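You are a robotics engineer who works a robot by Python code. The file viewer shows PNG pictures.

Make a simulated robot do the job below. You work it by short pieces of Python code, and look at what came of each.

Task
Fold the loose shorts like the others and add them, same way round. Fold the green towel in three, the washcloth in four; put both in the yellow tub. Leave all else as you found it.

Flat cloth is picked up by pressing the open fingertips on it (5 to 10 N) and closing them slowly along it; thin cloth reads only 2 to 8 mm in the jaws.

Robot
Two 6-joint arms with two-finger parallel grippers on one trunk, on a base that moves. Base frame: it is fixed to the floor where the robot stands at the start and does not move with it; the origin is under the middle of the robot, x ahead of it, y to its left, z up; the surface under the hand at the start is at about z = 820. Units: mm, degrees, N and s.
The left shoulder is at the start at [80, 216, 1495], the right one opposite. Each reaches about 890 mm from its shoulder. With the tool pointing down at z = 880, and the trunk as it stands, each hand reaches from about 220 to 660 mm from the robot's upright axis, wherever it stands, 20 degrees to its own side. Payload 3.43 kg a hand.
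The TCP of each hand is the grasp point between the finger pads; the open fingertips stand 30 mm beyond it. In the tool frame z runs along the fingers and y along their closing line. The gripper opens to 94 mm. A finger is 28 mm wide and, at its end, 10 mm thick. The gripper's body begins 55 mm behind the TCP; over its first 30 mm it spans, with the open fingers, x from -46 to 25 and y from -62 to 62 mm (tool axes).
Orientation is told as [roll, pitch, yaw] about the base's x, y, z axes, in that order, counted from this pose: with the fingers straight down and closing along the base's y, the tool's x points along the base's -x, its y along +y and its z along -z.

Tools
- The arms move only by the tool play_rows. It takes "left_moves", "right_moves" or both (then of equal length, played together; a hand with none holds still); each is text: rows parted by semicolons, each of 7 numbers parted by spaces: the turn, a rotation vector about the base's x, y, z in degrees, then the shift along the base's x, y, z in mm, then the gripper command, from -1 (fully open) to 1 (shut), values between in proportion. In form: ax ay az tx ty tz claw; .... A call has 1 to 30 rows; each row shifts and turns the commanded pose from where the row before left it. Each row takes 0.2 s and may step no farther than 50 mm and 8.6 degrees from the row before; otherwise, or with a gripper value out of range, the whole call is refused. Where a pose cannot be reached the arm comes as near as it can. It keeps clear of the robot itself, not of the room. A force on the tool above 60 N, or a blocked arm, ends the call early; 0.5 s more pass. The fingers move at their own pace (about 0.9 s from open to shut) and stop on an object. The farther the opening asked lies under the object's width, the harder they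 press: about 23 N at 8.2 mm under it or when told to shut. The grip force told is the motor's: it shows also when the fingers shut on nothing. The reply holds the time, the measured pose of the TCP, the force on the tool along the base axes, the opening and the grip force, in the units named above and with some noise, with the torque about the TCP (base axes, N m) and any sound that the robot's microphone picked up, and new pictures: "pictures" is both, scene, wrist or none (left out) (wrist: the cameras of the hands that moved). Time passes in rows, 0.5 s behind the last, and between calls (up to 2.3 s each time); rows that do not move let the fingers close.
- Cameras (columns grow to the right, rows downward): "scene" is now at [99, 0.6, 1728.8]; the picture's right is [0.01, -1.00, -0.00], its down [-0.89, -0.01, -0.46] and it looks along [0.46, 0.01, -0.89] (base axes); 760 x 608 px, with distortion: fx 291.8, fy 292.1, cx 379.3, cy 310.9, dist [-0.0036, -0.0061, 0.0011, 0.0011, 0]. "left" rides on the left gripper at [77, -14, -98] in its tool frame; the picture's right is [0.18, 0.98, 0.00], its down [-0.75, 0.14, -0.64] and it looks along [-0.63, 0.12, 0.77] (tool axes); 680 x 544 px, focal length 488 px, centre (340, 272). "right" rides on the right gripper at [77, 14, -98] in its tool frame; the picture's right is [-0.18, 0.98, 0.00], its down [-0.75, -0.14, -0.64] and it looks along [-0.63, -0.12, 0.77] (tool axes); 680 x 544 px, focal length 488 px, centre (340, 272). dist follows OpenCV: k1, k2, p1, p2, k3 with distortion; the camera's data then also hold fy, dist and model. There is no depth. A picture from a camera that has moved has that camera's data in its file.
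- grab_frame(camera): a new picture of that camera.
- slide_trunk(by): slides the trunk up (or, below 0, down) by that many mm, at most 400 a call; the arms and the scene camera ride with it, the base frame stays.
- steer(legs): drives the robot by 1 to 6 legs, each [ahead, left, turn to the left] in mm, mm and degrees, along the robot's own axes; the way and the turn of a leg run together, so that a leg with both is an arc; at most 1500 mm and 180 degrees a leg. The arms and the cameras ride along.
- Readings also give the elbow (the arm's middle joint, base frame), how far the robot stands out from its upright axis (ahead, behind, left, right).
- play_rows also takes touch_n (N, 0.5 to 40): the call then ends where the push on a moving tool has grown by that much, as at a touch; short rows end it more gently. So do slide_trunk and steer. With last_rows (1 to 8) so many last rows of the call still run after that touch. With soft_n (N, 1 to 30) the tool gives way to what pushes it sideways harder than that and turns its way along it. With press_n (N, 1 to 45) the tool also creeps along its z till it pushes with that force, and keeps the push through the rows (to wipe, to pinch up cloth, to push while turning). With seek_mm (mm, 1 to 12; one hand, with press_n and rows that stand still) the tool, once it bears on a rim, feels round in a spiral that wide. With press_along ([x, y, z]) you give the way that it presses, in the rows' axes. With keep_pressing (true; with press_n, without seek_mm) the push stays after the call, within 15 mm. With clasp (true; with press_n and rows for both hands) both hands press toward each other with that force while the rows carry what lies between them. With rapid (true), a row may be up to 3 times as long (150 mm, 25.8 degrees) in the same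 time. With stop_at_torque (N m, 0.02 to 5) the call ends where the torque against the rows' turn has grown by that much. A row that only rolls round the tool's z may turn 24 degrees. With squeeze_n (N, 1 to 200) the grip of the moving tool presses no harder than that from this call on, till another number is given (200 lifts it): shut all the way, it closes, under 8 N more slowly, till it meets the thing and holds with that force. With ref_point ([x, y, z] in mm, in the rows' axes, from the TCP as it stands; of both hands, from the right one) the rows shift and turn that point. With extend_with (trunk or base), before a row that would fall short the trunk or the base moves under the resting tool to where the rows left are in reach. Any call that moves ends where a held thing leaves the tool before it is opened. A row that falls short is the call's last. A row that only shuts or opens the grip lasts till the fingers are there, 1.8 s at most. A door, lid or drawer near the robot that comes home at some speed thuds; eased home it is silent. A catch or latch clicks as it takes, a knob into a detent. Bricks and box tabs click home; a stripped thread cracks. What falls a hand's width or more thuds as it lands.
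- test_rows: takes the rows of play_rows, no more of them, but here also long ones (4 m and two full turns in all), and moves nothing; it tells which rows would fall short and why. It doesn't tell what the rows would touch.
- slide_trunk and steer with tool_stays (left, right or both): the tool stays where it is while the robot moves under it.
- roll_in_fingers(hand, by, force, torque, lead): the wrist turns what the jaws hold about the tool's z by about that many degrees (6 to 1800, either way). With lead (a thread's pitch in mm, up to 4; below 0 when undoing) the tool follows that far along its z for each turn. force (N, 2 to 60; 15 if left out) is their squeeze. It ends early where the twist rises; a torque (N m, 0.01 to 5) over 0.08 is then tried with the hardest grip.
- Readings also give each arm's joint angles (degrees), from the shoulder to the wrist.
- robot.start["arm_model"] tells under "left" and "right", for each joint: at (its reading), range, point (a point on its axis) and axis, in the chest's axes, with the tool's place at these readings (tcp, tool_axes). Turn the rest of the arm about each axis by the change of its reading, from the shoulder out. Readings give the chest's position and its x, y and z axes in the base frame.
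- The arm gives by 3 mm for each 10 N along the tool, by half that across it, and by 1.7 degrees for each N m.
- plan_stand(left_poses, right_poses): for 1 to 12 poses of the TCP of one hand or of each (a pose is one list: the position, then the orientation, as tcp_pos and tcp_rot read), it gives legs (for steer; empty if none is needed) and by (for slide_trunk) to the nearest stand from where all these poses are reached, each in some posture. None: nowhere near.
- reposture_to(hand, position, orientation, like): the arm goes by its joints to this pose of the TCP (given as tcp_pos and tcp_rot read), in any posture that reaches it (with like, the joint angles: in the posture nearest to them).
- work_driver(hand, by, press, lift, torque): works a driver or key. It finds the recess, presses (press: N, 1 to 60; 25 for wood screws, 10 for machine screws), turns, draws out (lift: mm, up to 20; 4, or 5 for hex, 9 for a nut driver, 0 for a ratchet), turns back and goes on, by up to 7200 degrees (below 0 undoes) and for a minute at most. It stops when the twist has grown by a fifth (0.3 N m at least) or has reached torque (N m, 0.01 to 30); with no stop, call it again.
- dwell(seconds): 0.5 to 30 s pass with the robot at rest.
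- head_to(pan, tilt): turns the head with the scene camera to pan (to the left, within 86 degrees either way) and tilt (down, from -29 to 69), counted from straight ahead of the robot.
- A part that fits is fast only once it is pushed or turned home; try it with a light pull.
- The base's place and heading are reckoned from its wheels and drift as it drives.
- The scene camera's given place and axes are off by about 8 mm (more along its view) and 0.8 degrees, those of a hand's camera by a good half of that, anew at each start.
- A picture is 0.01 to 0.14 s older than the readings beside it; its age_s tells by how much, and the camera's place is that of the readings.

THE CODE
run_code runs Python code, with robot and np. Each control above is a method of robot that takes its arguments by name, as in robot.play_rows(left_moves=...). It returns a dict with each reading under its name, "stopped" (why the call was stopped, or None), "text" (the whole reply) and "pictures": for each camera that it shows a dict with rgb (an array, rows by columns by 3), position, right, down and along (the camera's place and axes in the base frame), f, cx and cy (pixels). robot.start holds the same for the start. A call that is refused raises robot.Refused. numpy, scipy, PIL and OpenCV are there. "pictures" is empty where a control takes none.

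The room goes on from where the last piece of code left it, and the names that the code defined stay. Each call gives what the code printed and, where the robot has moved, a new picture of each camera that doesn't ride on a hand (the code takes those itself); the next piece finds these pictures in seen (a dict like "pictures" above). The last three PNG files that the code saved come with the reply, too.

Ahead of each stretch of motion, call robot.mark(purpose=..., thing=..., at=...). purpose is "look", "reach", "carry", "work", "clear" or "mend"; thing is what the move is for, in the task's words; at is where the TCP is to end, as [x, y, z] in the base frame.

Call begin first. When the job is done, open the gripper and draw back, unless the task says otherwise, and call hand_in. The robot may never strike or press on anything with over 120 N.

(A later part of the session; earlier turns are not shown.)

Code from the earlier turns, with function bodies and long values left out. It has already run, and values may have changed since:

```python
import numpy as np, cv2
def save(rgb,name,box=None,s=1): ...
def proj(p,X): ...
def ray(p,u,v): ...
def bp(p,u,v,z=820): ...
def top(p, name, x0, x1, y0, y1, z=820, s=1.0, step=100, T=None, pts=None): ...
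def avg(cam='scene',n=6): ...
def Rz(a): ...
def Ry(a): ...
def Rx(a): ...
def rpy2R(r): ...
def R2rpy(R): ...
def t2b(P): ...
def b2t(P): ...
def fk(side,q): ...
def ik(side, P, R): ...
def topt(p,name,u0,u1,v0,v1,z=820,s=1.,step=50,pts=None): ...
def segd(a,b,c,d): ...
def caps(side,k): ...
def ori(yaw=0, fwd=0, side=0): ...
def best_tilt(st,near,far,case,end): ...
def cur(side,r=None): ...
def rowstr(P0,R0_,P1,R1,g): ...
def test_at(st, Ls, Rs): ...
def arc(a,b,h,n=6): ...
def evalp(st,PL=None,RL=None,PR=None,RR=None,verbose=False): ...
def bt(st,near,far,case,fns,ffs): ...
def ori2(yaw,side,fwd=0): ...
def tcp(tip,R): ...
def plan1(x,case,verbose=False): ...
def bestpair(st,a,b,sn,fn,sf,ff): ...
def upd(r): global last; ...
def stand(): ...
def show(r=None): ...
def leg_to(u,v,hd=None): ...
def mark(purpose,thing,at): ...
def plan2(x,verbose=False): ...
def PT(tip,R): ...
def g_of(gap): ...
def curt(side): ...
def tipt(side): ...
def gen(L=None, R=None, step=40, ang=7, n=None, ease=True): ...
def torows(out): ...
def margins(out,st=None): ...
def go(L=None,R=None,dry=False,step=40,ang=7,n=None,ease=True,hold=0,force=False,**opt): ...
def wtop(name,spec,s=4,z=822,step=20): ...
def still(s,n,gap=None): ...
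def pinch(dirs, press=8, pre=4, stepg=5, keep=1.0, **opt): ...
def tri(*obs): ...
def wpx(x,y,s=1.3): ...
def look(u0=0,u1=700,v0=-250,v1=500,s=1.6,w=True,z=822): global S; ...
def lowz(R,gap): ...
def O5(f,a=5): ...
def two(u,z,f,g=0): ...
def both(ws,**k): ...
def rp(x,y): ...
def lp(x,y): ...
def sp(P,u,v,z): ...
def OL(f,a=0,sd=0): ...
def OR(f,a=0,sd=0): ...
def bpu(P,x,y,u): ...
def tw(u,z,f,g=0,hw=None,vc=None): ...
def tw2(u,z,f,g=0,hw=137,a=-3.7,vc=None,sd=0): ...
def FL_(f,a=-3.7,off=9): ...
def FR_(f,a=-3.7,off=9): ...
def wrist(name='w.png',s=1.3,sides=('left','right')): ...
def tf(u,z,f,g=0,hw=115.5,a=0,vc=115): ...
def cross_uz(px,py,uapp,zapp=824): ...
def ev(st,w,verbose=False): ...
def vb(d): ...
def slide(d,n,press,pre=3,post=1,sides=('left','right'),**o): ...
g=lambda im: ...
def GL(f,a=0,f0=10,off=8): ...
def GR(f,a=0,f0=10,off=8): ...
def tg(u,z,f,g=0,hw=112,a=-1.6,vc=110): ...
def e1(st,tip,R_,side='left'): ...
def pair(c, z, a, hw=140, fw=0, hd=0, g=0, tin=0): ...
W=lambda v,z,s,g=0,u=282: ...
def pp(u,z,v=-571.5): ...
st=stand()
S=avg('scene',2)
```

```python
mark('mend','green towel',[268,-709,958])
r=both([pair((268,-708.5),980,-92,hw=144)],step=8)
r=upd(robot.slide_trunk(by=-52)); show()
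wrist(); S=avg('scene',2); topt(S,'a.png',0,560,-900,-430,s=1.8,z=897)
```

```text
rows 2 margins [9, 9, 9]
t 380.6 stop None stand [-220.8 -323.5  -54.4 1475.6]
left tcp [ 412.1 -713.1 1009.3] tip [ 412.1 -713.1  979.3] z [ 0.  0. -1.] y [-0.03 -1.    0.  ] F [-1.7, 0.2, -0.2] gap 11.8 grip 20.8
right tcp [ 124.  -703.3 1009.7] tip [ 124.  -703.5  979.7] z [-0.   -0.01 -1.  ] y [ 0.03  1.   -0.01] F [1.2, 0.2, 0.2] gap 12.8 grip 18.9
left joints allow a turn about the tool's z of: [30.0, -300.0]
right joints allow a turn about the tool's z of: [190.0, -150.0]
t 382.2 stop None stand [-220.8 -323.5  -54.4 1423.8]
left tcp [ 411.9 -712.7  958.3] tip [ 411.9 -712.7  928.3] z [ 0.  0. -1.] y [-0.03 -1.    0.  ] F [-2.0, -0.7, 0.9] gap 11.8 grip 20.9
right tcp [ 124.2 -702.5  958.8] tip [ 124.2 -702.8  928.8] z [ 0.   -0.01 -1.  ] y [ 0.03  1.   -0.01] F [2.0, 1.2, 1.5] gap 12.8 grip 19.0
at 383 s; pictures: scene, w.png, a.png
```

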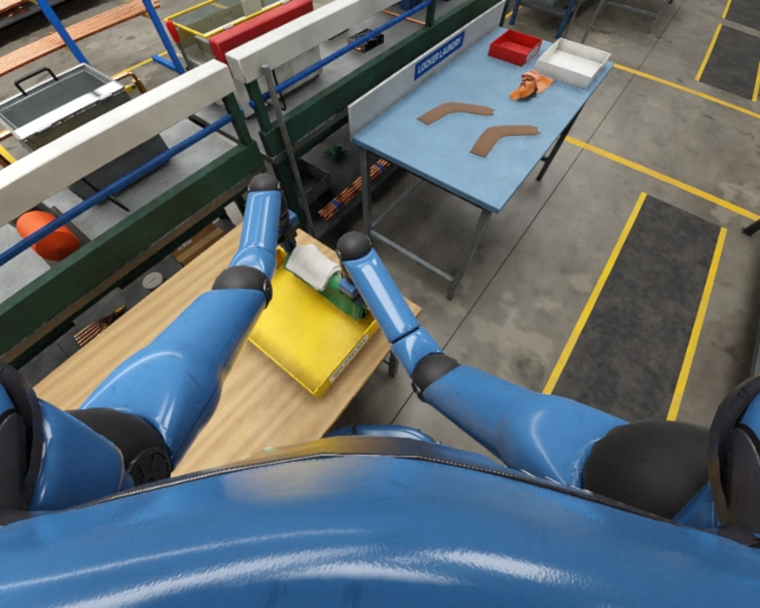

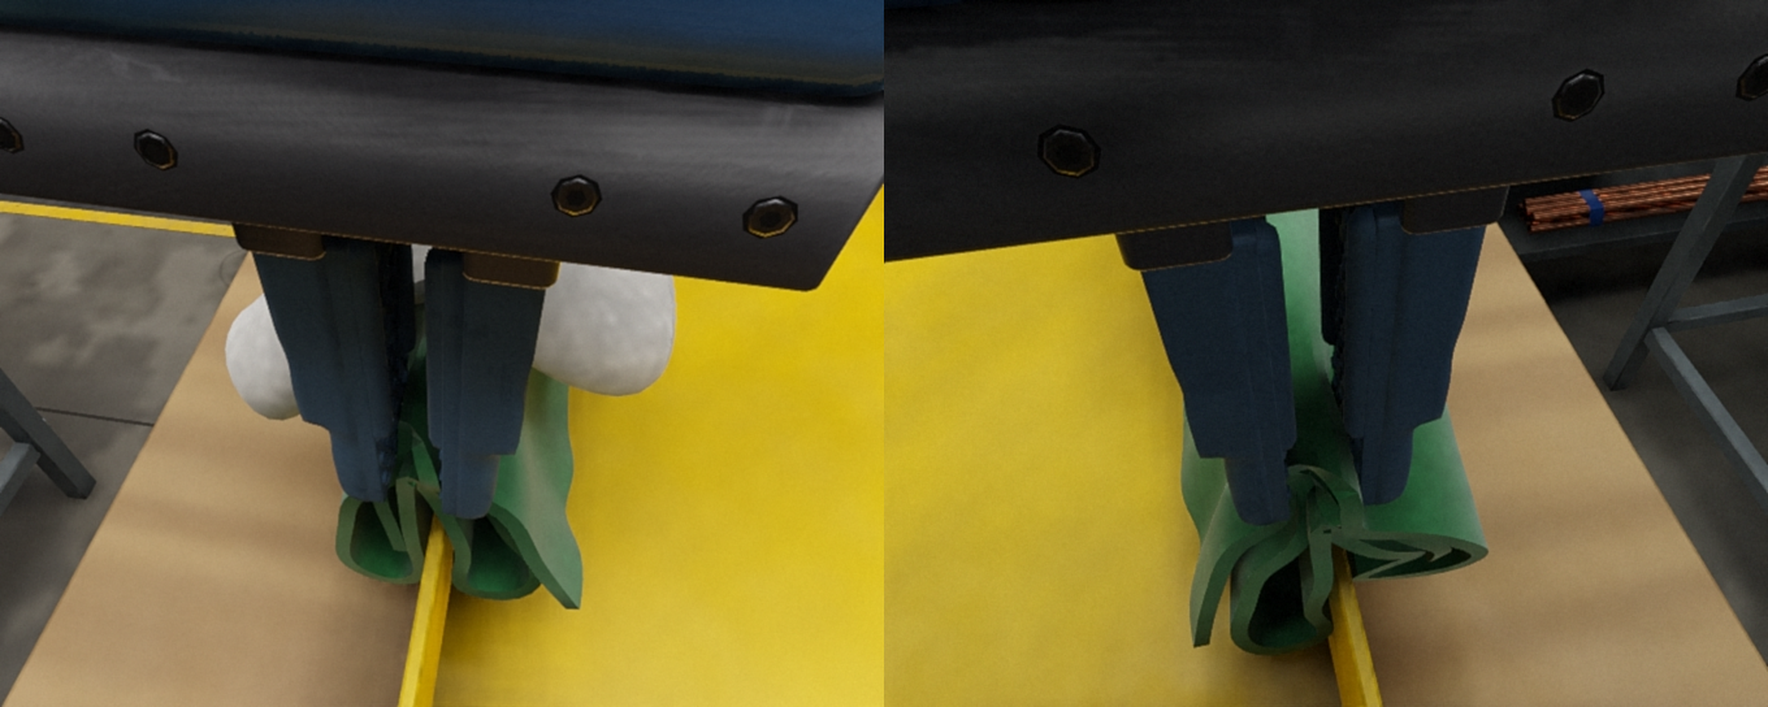

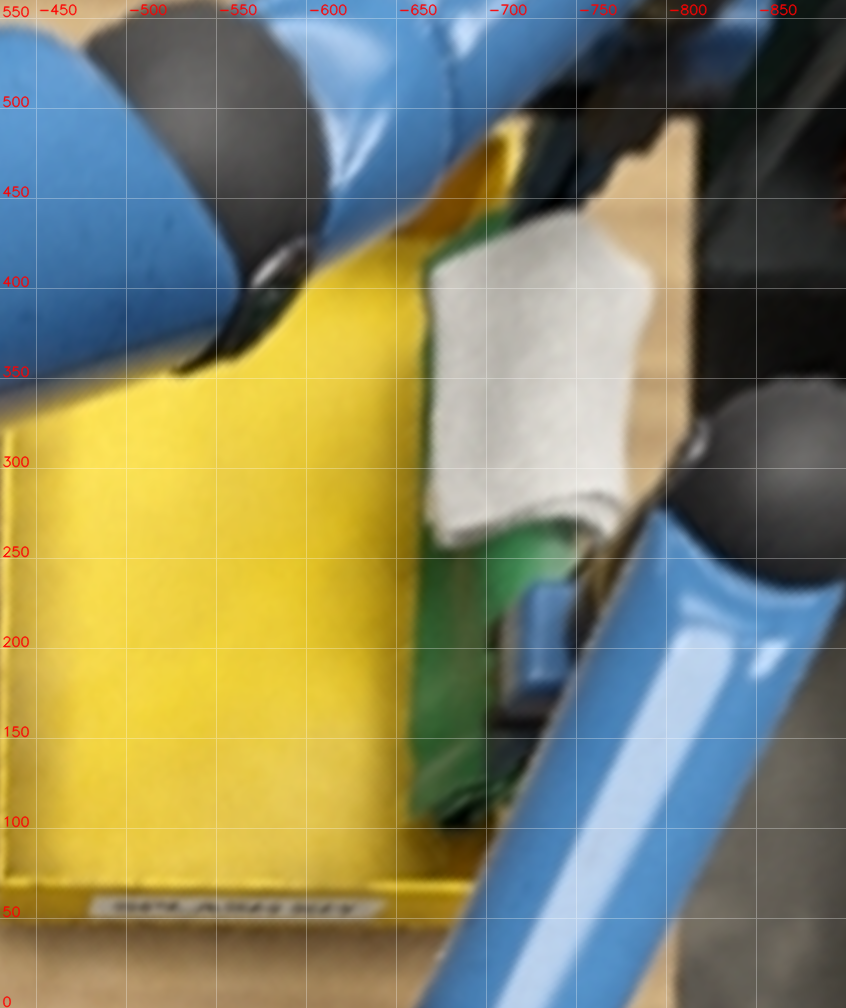

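```python
mark('mend','green towel',[268,-662,935])
def pq(u,z,d): return pair((u,-709.5+d-(u-268)*0.024),z,-91.4,hw=144)   # d: distance from the right rim
r=both([pq(268,926,22),pq(268,917,42),pq(268,903,49)],step=8)
wrist(); S=avg('scene',2); topt(S,'a.png',0,560,-900,-430,s=1.8,z=897)
```

```text
rows 9 margins [10, 10, 10, 10, 10, 10, 10, 11, 12, 13]
t 384.8 stop None stand [-220.8 -323.5  -54.4 1423.8]
left tcp [ 411.8 -664.3  931.6] tip [ 411.8 -664.4  901.6] z [-0. -0. -1.] y [-0.03 -1.    0.  ] F [-2.4, 1.1, -1.4] gap 11.5 grip 20.9
right tcp [ 123.7 -657.4  932.1] tip [ 123.8 -657.3  902.1] z [ 0.  0. -1.] y [0.03 1.   0.  ] F [2.2, 0.4, 0.6] gap 12.8 grip 19.0
left joints allow a turn about the tool's z of: [30.0, -310.0]
right joints allow a turn about the tool's z of: [180.0, -150.0]
at 386 s; pictures: scene, w.png, a.png
```

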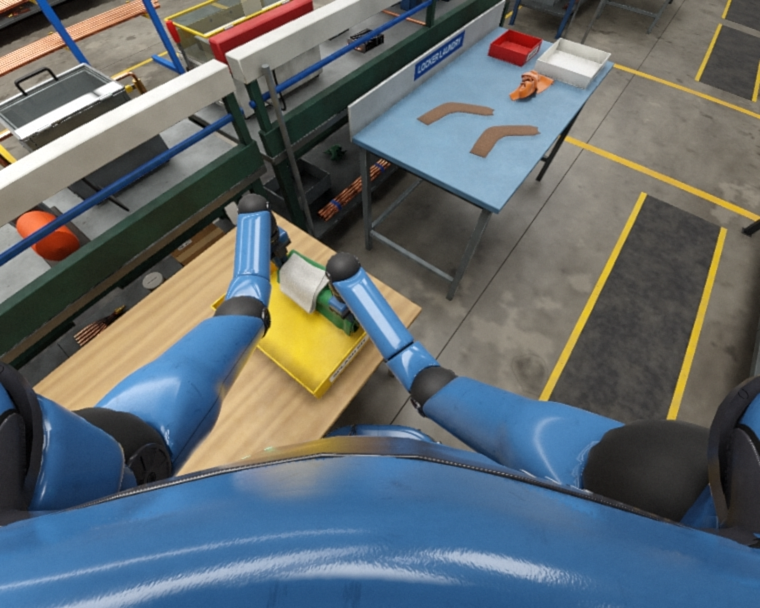

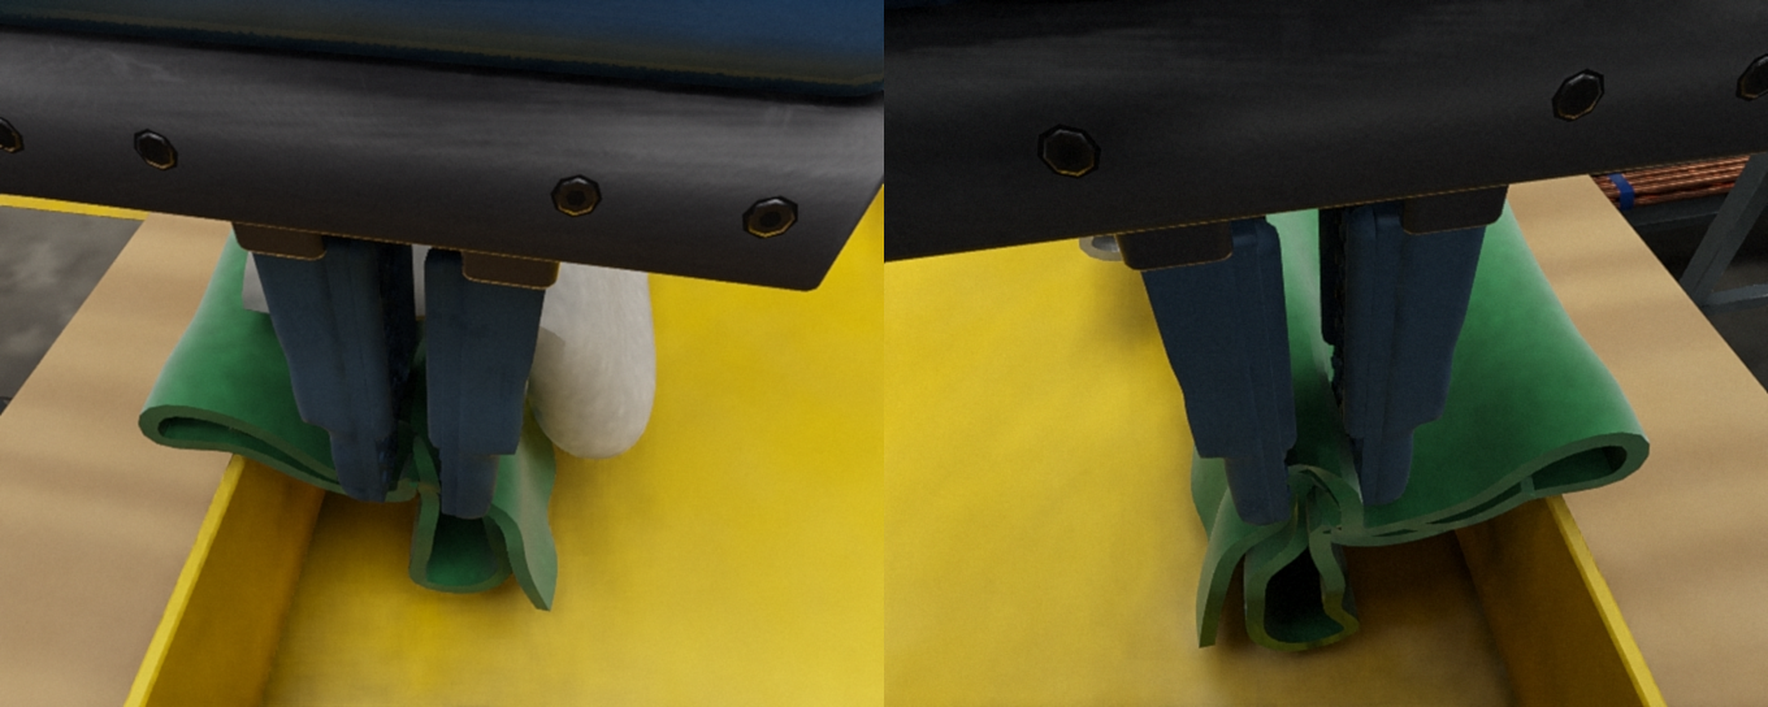

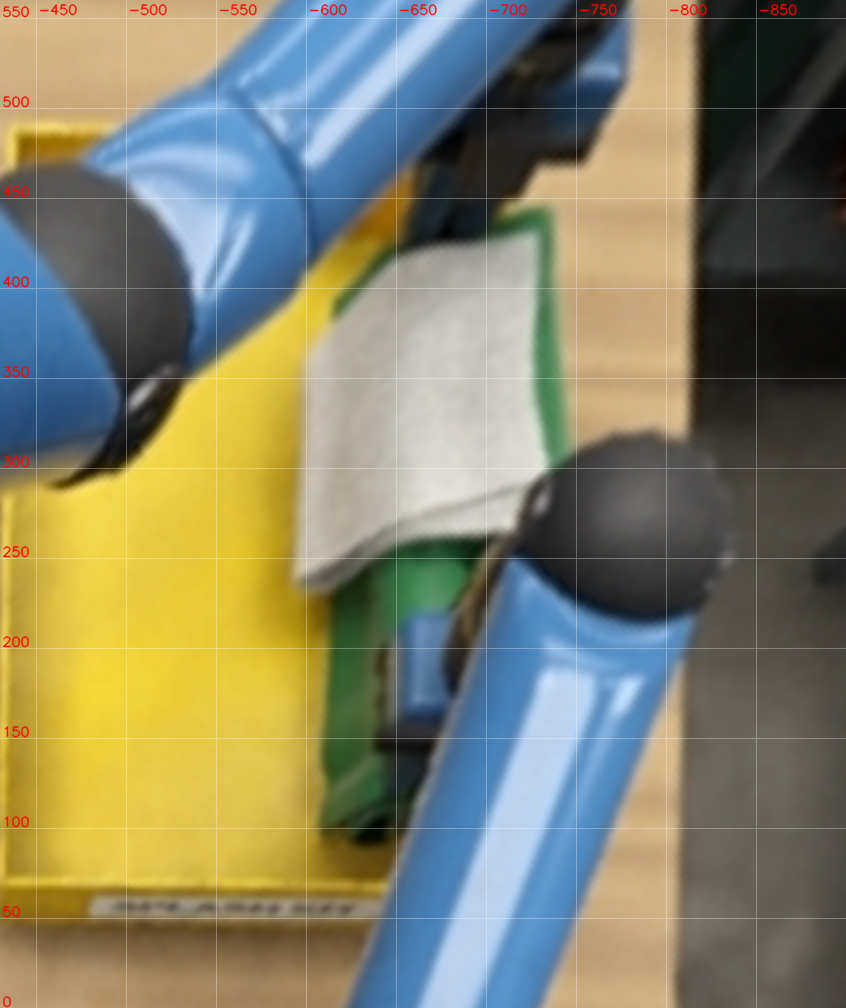

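```python
mark('mend','green towel',[268,-680,910])
r=both([pq(268,897,55),pq(268,888,47),pq(268,881,31)],step=7)
wrist(); S=avg('scene',2); topt(S,'a.png',0,560,-900,-430,s=1.8,z=860)
```

```text
rows 7 margins [13, 13, 14, 15, 15, 13, 11, 10]
t 387.5 stop None stand [-220.8 -323.5  -54.4 1423.8]
left tcp [ 412.2 -682.2  911.7] tip [ 412.2 -682.1  881.7] z [ 0.  0. -1.] y [-0.02 -1.   -0.  ] F [-0.7, 3.6, -1.5] gap 11.5 grip 20.5
right tcp [ 124.3 -675.6  911.5] tip [ 124.3 -675.3  881.5] z [ 0.    0.01 -1.  ] y [0.02 1.   0.01] F [1.7, -0.1, 1.5] gap 12.8 grip 18.7
left joints allow a turn about the tool's z of: [30.0, -300.0]
right joints allow a turn about the tool's z of: [190.0, -150.0]
at 388 s; pictures: scene, w.png, a.png
```

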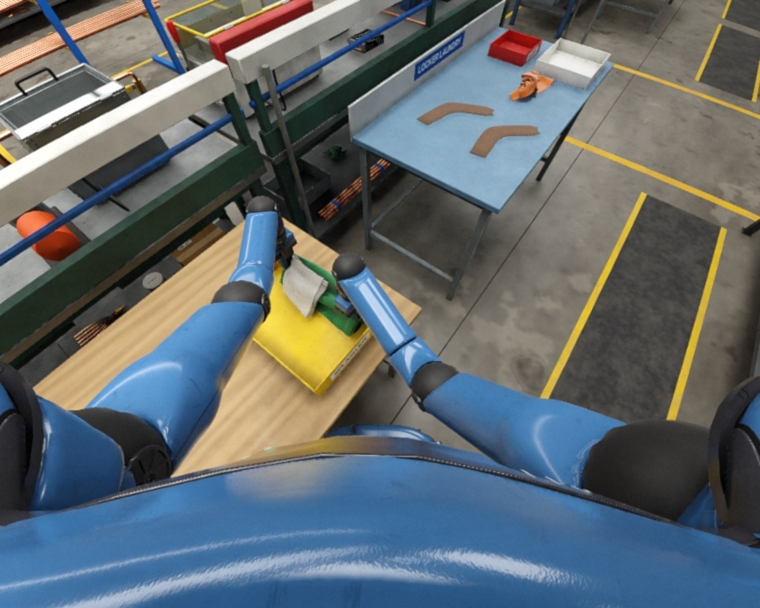

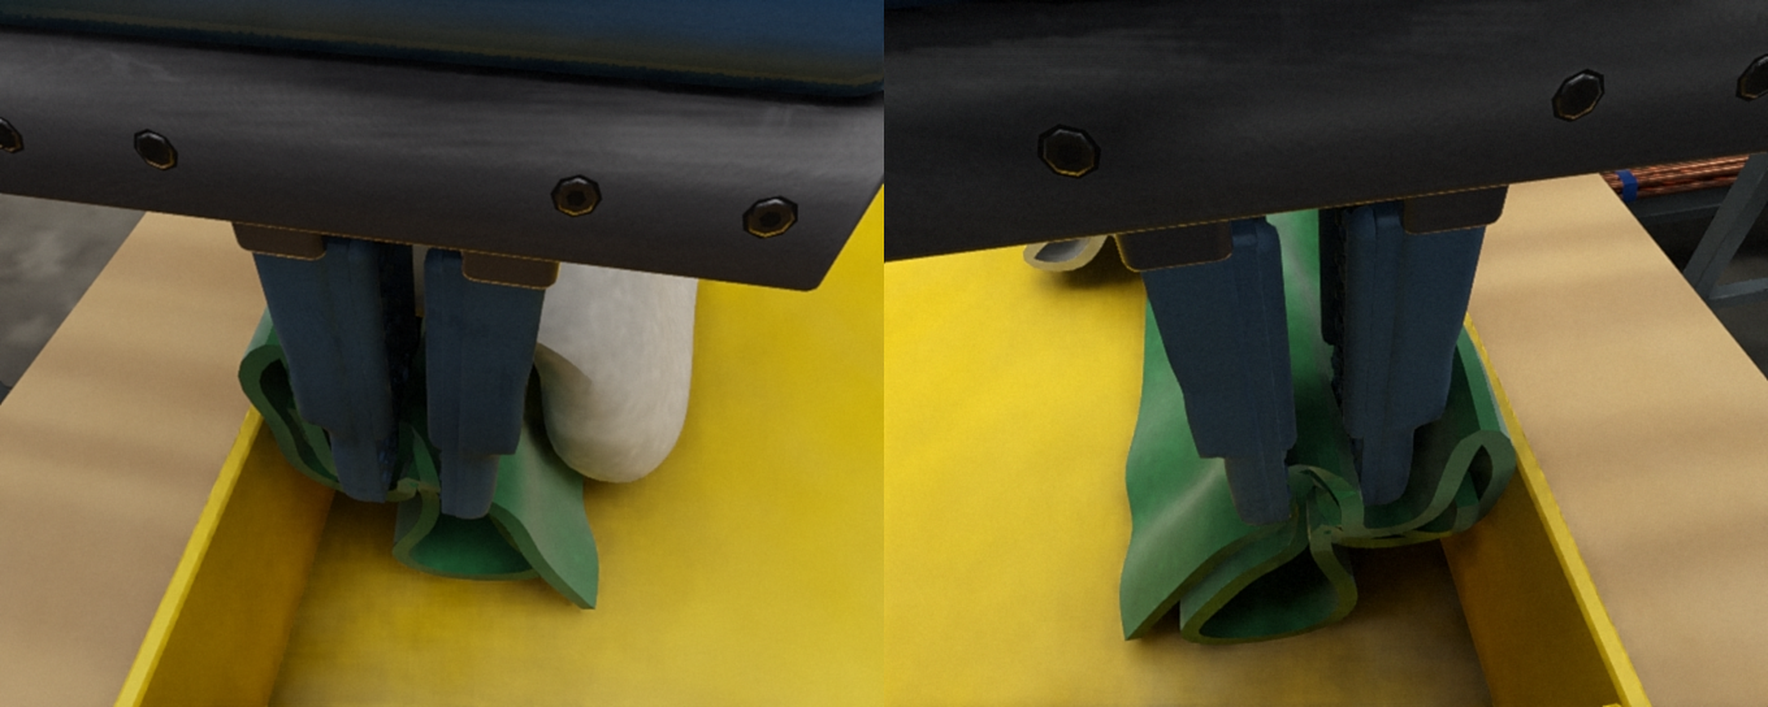

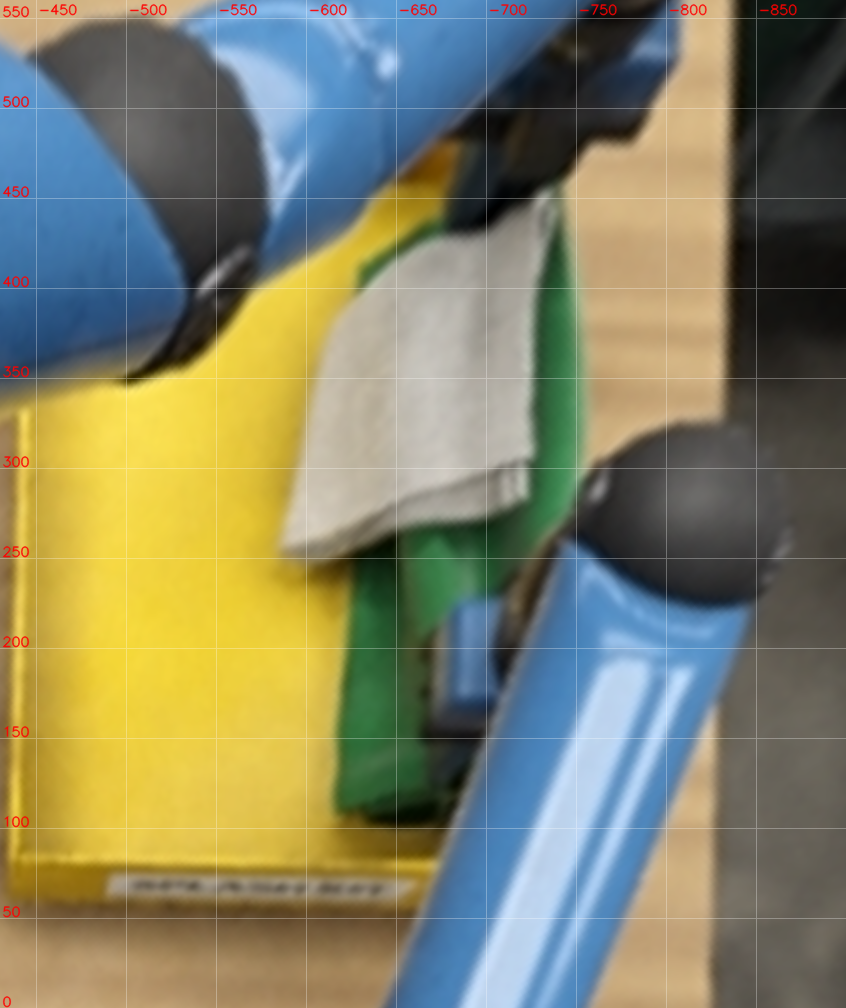

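```python
mark('mend','green towel',[268,-672,894])
r=both([pq(240,878,32),pq(290,874,34),pq(240,870,36),pq(290,866,38),pq(266,864,38)],step=25,ease=False)
wrist(); S=avg('scene',2); topt(S,'a.png',0,560,-900,-430,s=1.8,z=850)
```

```text
rows 9 margins [9, 15, 14, 4, 4, 14, 16, 7, 1, 8]
t 390.3 stop None stand [-221.2 -323.5  -54.4 1423.8]
left tcp [ 409.3 -675.3  894.2] tip [ 409.3 -675.2  864.2] z [ 0.  0. -1.] y [-0.02 -1.   -0.  ] F [-2.5, 0.4, 1.1] gap 11.5 grip 20.5
right tcp [ 121.7 -668.1  893.7] tip [ 121.6 -668.2  863.7] z [-0. -0. -1.] y [ 0.02  1.   -0.  ] F [1.0, 1.9, 1.2] gap 12.8 grip 17.8
left joints allow a turn about the tool's z of: [30.0, -300.0]
right joints allow a turn about the tool's z of: [180.0, -150.0]
at 391 s; pictures: scene, w.png, a.png
```

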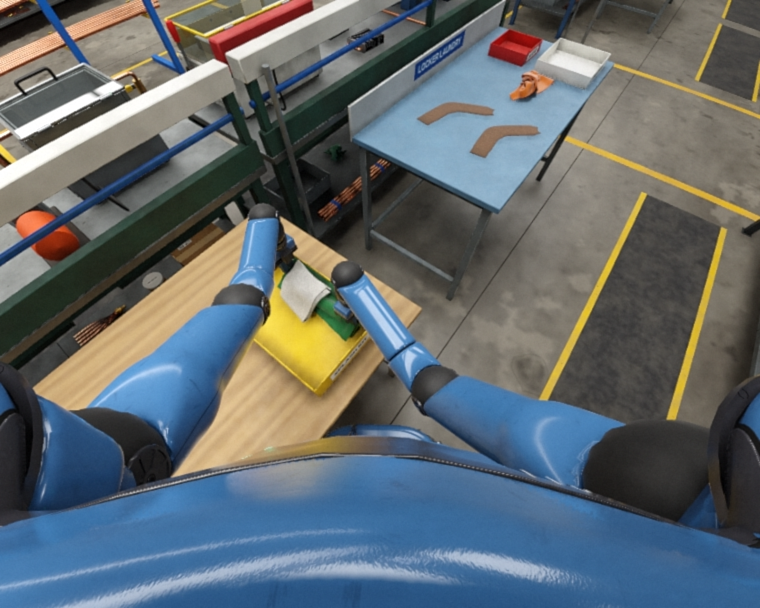

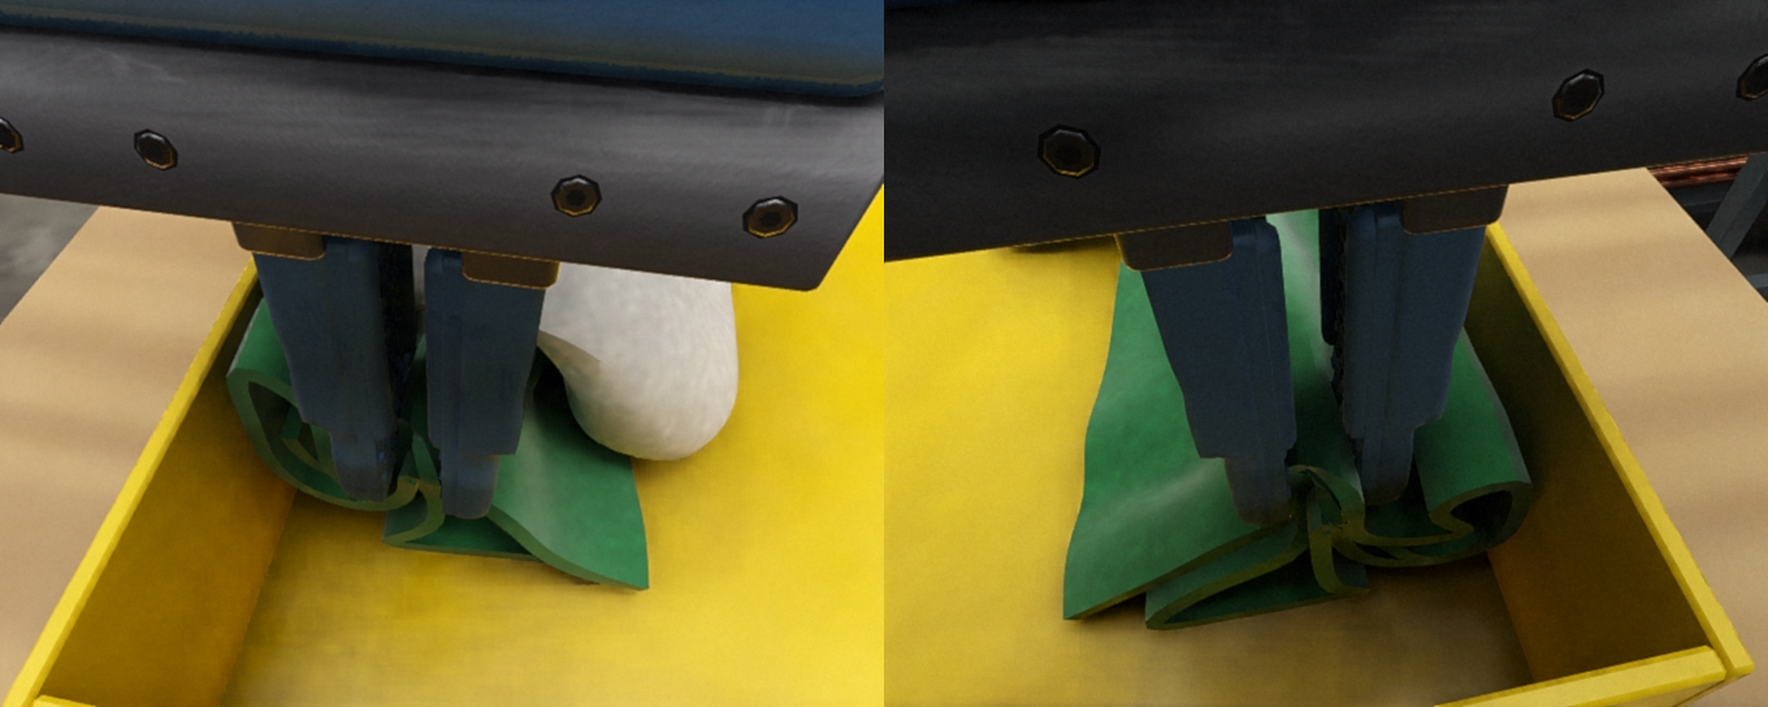

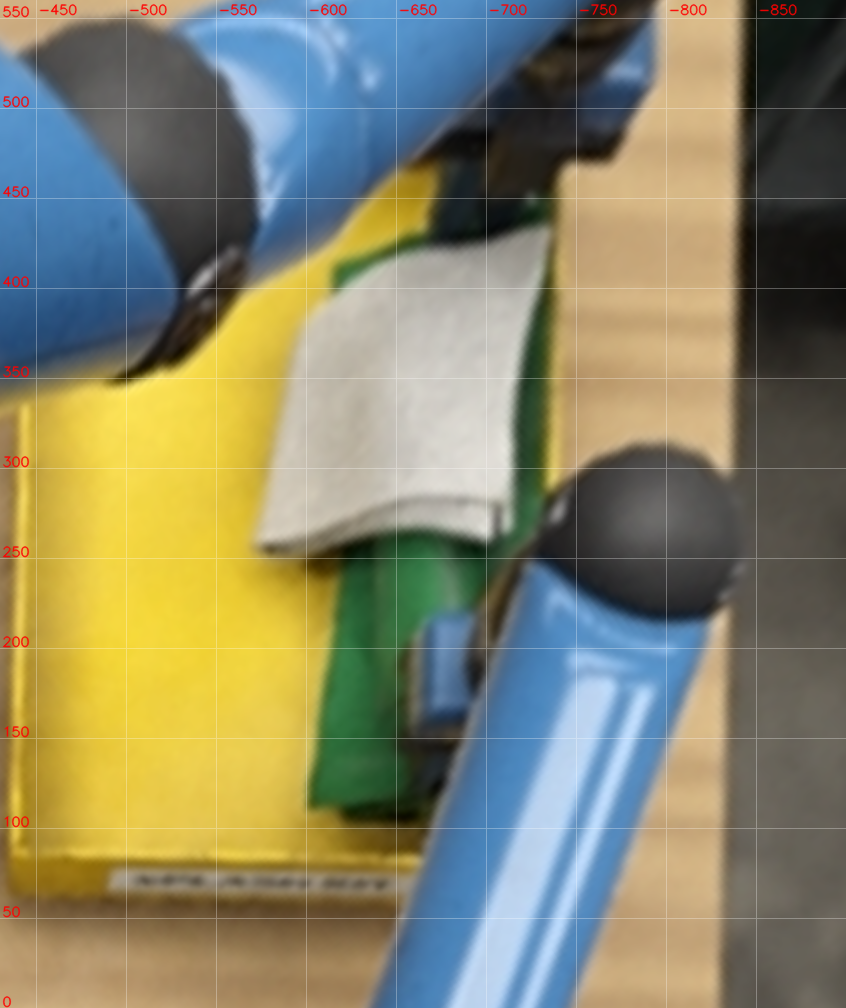

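```python
mark('mend','green towel',[275,-550,877])
r=both([pq(266,850,39),pq(268,847,60),pq(274,847,120),pp(276,847,-550)],step=13)
wrist(); S=avg('scene',2); topt(S,'a.png',0,560,-800,-330,s=1.8,z=845)
```

```text
rows 13 margins [8, 6, 5, 7, 10, 14, 15, 14, 13, 12, 11, 10, 9, 8]
t 394.1 stop None stand [-220.8 -323.5  -54.4 1423.8]
left tcp [ 420.1 -552.2  878.2] tip [ 420.  -552.4  848.2] z [-0.   -0.01 -1.  ] y [-0.02 -1.    0.01] F [-2.1, -1.8, 0.9] gap 11.5 grip 21.2
right tcp [ 131.6 -546.3  877.3] tip [ 131.6 -546.5  847.3] z [-0.   -0.01 -1.  ] y [ 0.02  1.   -0.01] F [0.5, -0.8, 2.4] gap 12.8 grip 19.2
left joints allow a turn about the tool's z of: [20.0, -310.0]
right joints allow a turn about the tool's z of: [170.0, -170.0]
at 394 s; pictures: scene, w.png, a.png
```

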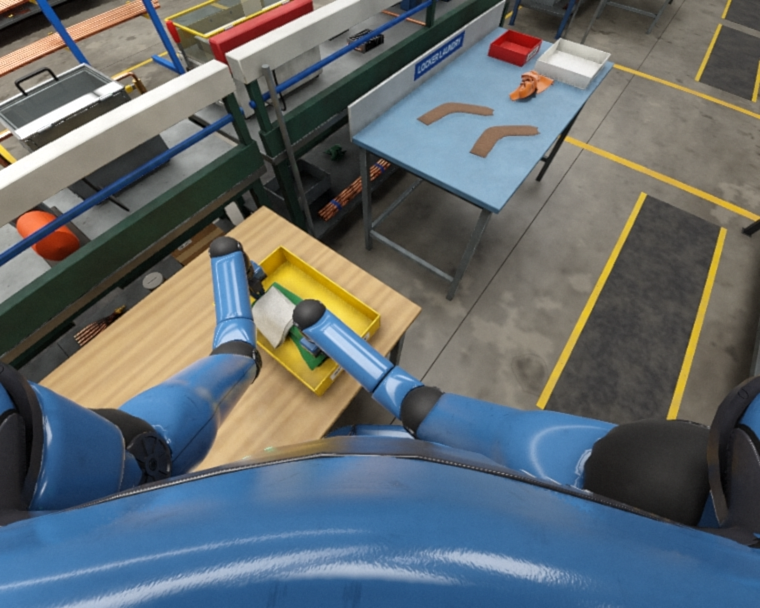

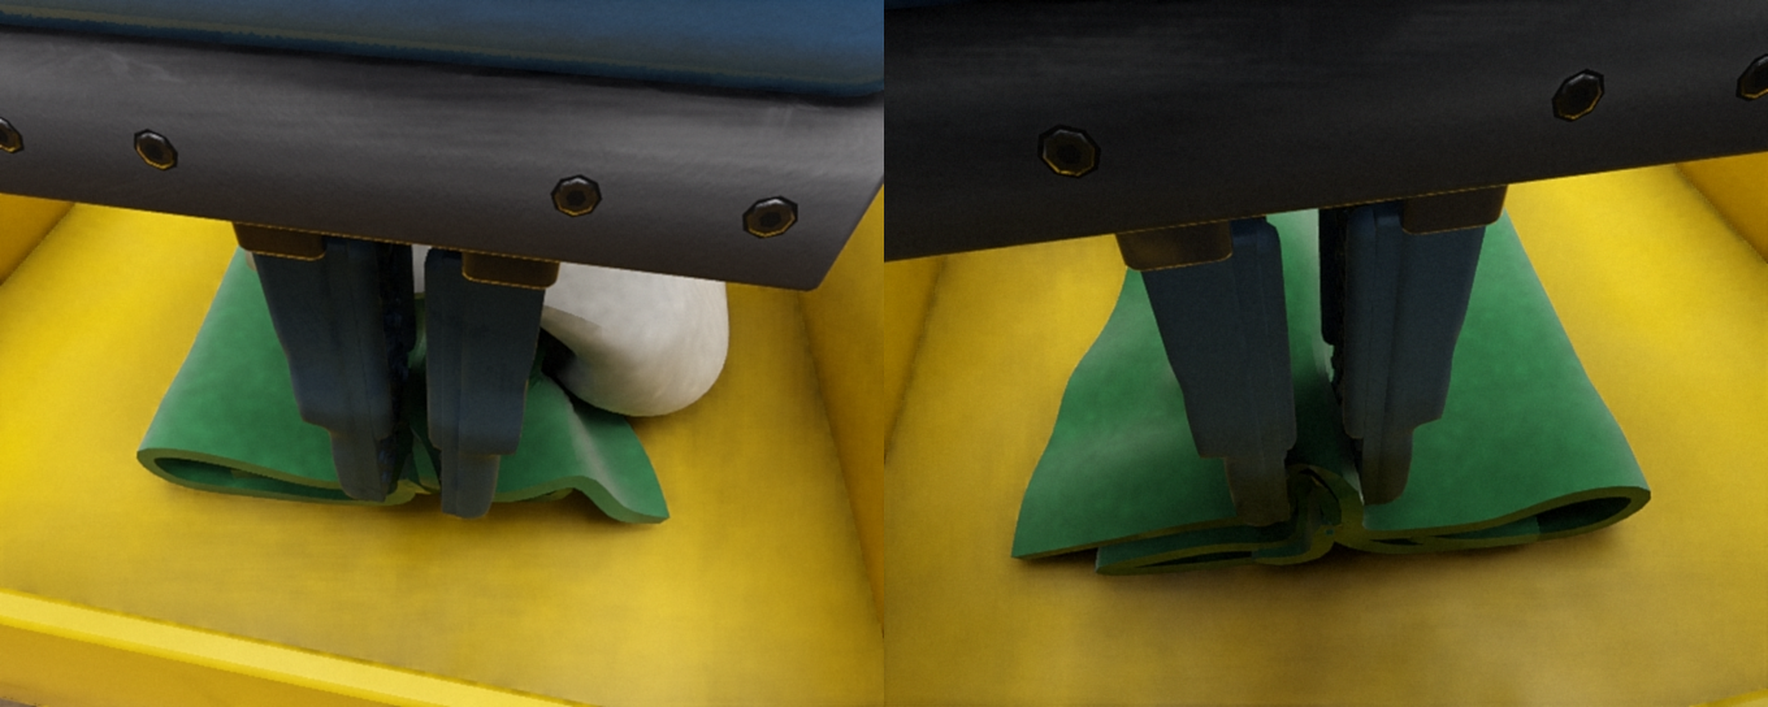

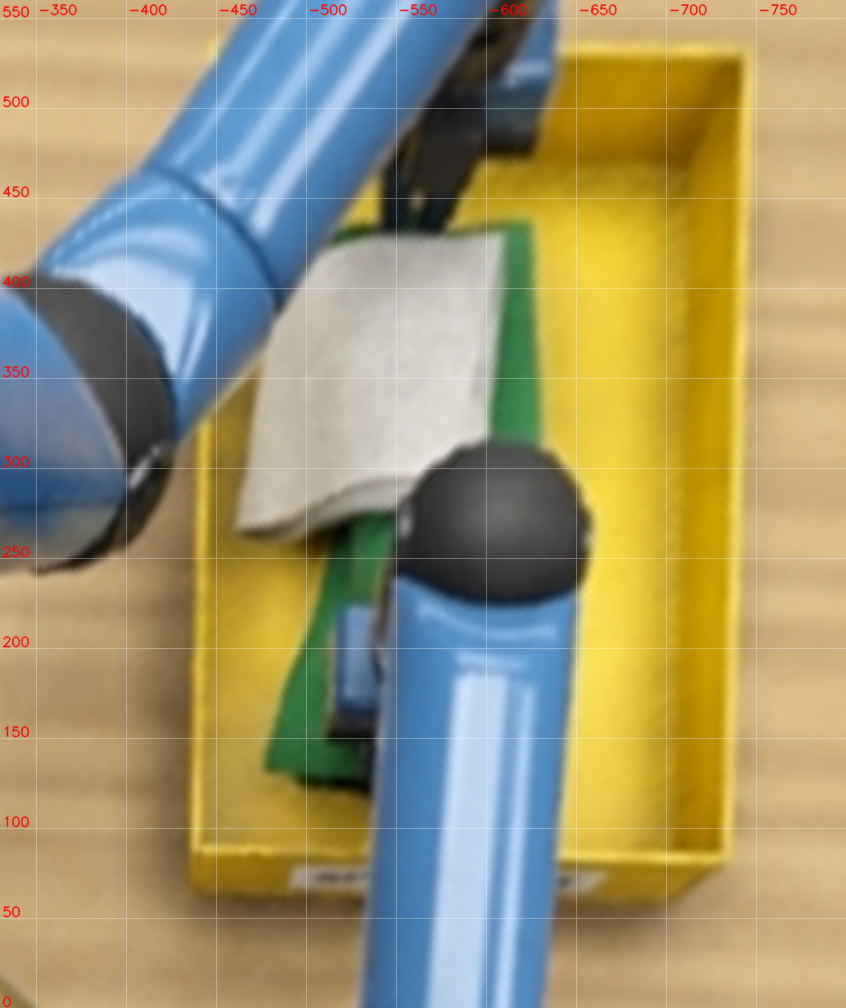

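```python
S=avg('scene',2); topt(S,'a.png',0,560,-800,-330,s=1.8,z=845)
wrist()
show()
```

```text
t 394.1 stop None stand [-220.8 -323.5  -54.4 1423.8]
left tcp [ 420.1 -552.2  878.2] tip [ 420.  -552.4  848.2] z [-0.   -0.01 -1.  ] y [-0.02 -1.    0.01] F [-2.1, -1.8, 0.9] gap 11.5 grip 21.2
right tcp [ 131.6 -546.3  877.3] tip [ 131.6 -546.5  847.3] z [-0.   -0.01 -1.  ] y [ 0.02  1.   -0.01] F [0.5, -0.8, 2.4] gap 12.8 grip 19.2
left joints allow a turn about the tool's z of: [20.0, -310.0]
right joints allow a turn about the tool's z of: [170.0, -170.0]
at 394 s; pictures: a.png, w.png
```

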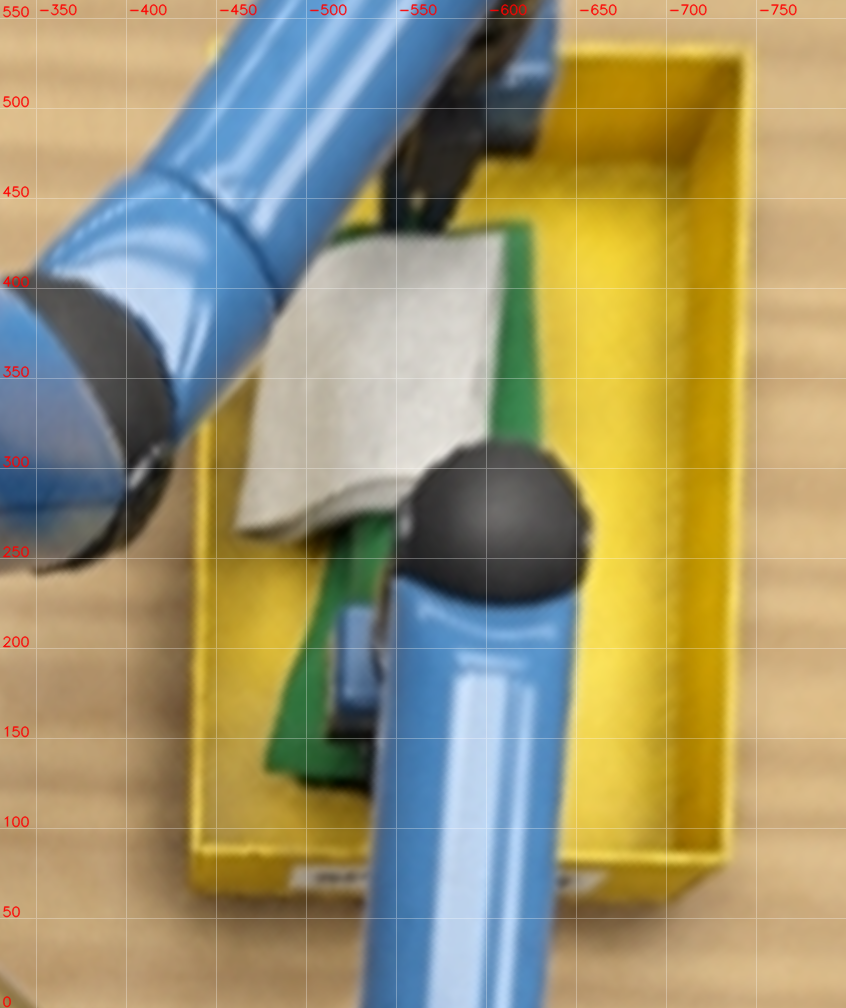

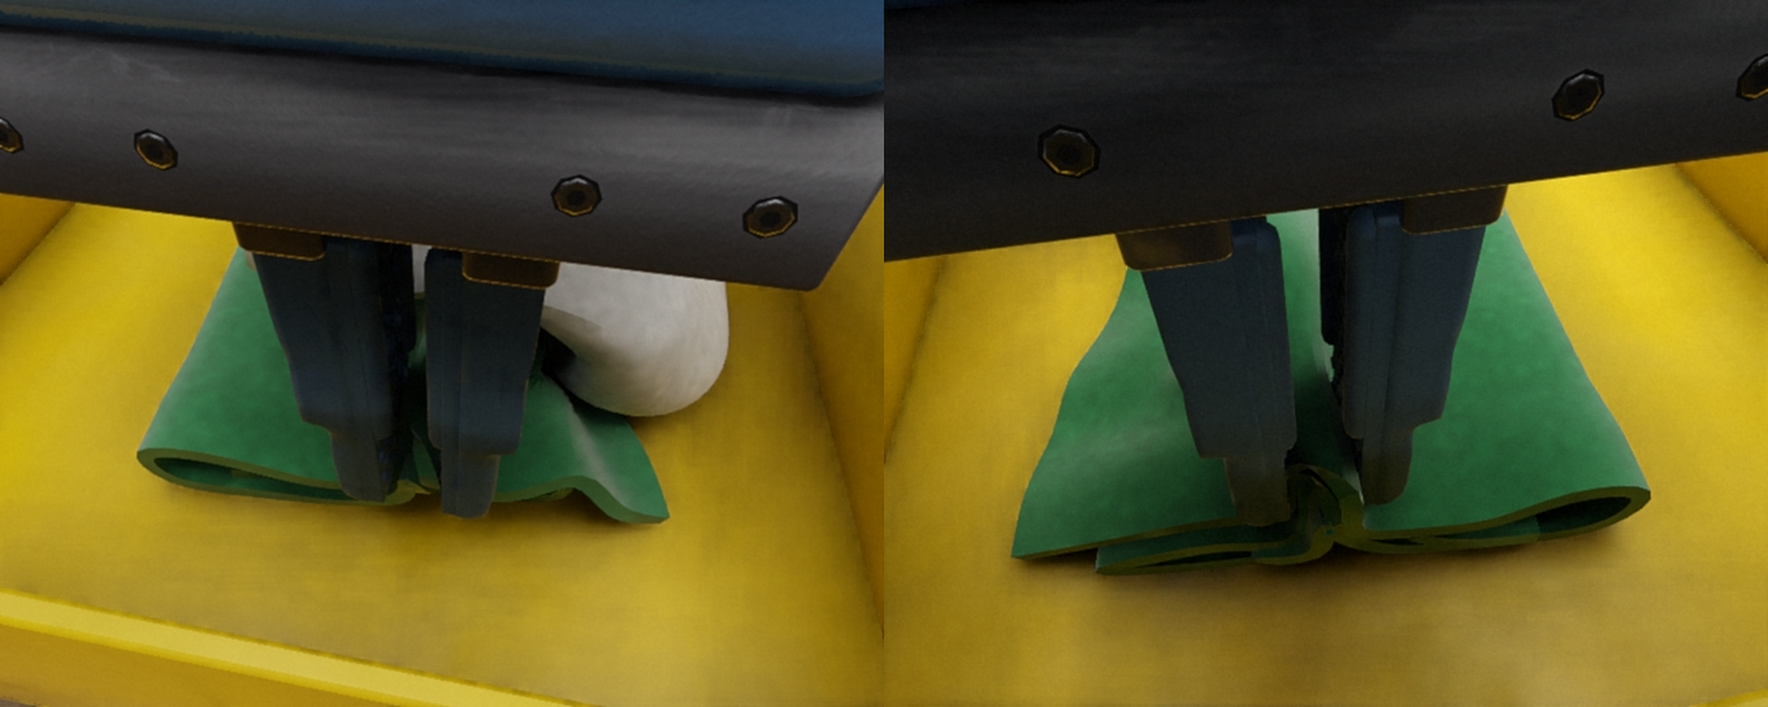

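```python
ws=[pp(276,858,-562),pp(276,858,-590)]
print([ev(stand(),w) for w in ws])
mark('carry','green towel and washcloth',[420,-592,888])
both(ws,n=8)
S=avg('scene',2); topt(S,'a.png',0,560,-800,-330,s=1.8,z=845)
wrist()
```

```text
[np.float64(9.568895414278117), np.float64(12.362079054468694)]
rows 8 margins [8, 8, 9, 9, 10, 11, 11, 12, 12]
t 396.3 stop None stand [-220.8 -323.5  -54.4 1423.8]
left tcp [ 420.5 -592.7  887.1] tip [ 420.6 -592.7  857.1] z [ 0. -0. -1.] y [-0.02 -1.    0.  ] F [-1.5, 1.9, -1.7] gap 11.5 grip 20.7
right tcp [ 132.7 -587.7  887.6] tip [ 132.7 -587.8  857.6] z [-0. -0. -1.] y [ 0.02  1.   -0.  ] F [1.2, -0.8, 1.5] gap 12.8 grip 19.2
left joints allow a turn about the tool's z of: [30.0, -310.0]
right joints allow a turn about the tool's z of: [180.0, -160.0]
at 397 s; pictures: scene, a.png, w.png
```

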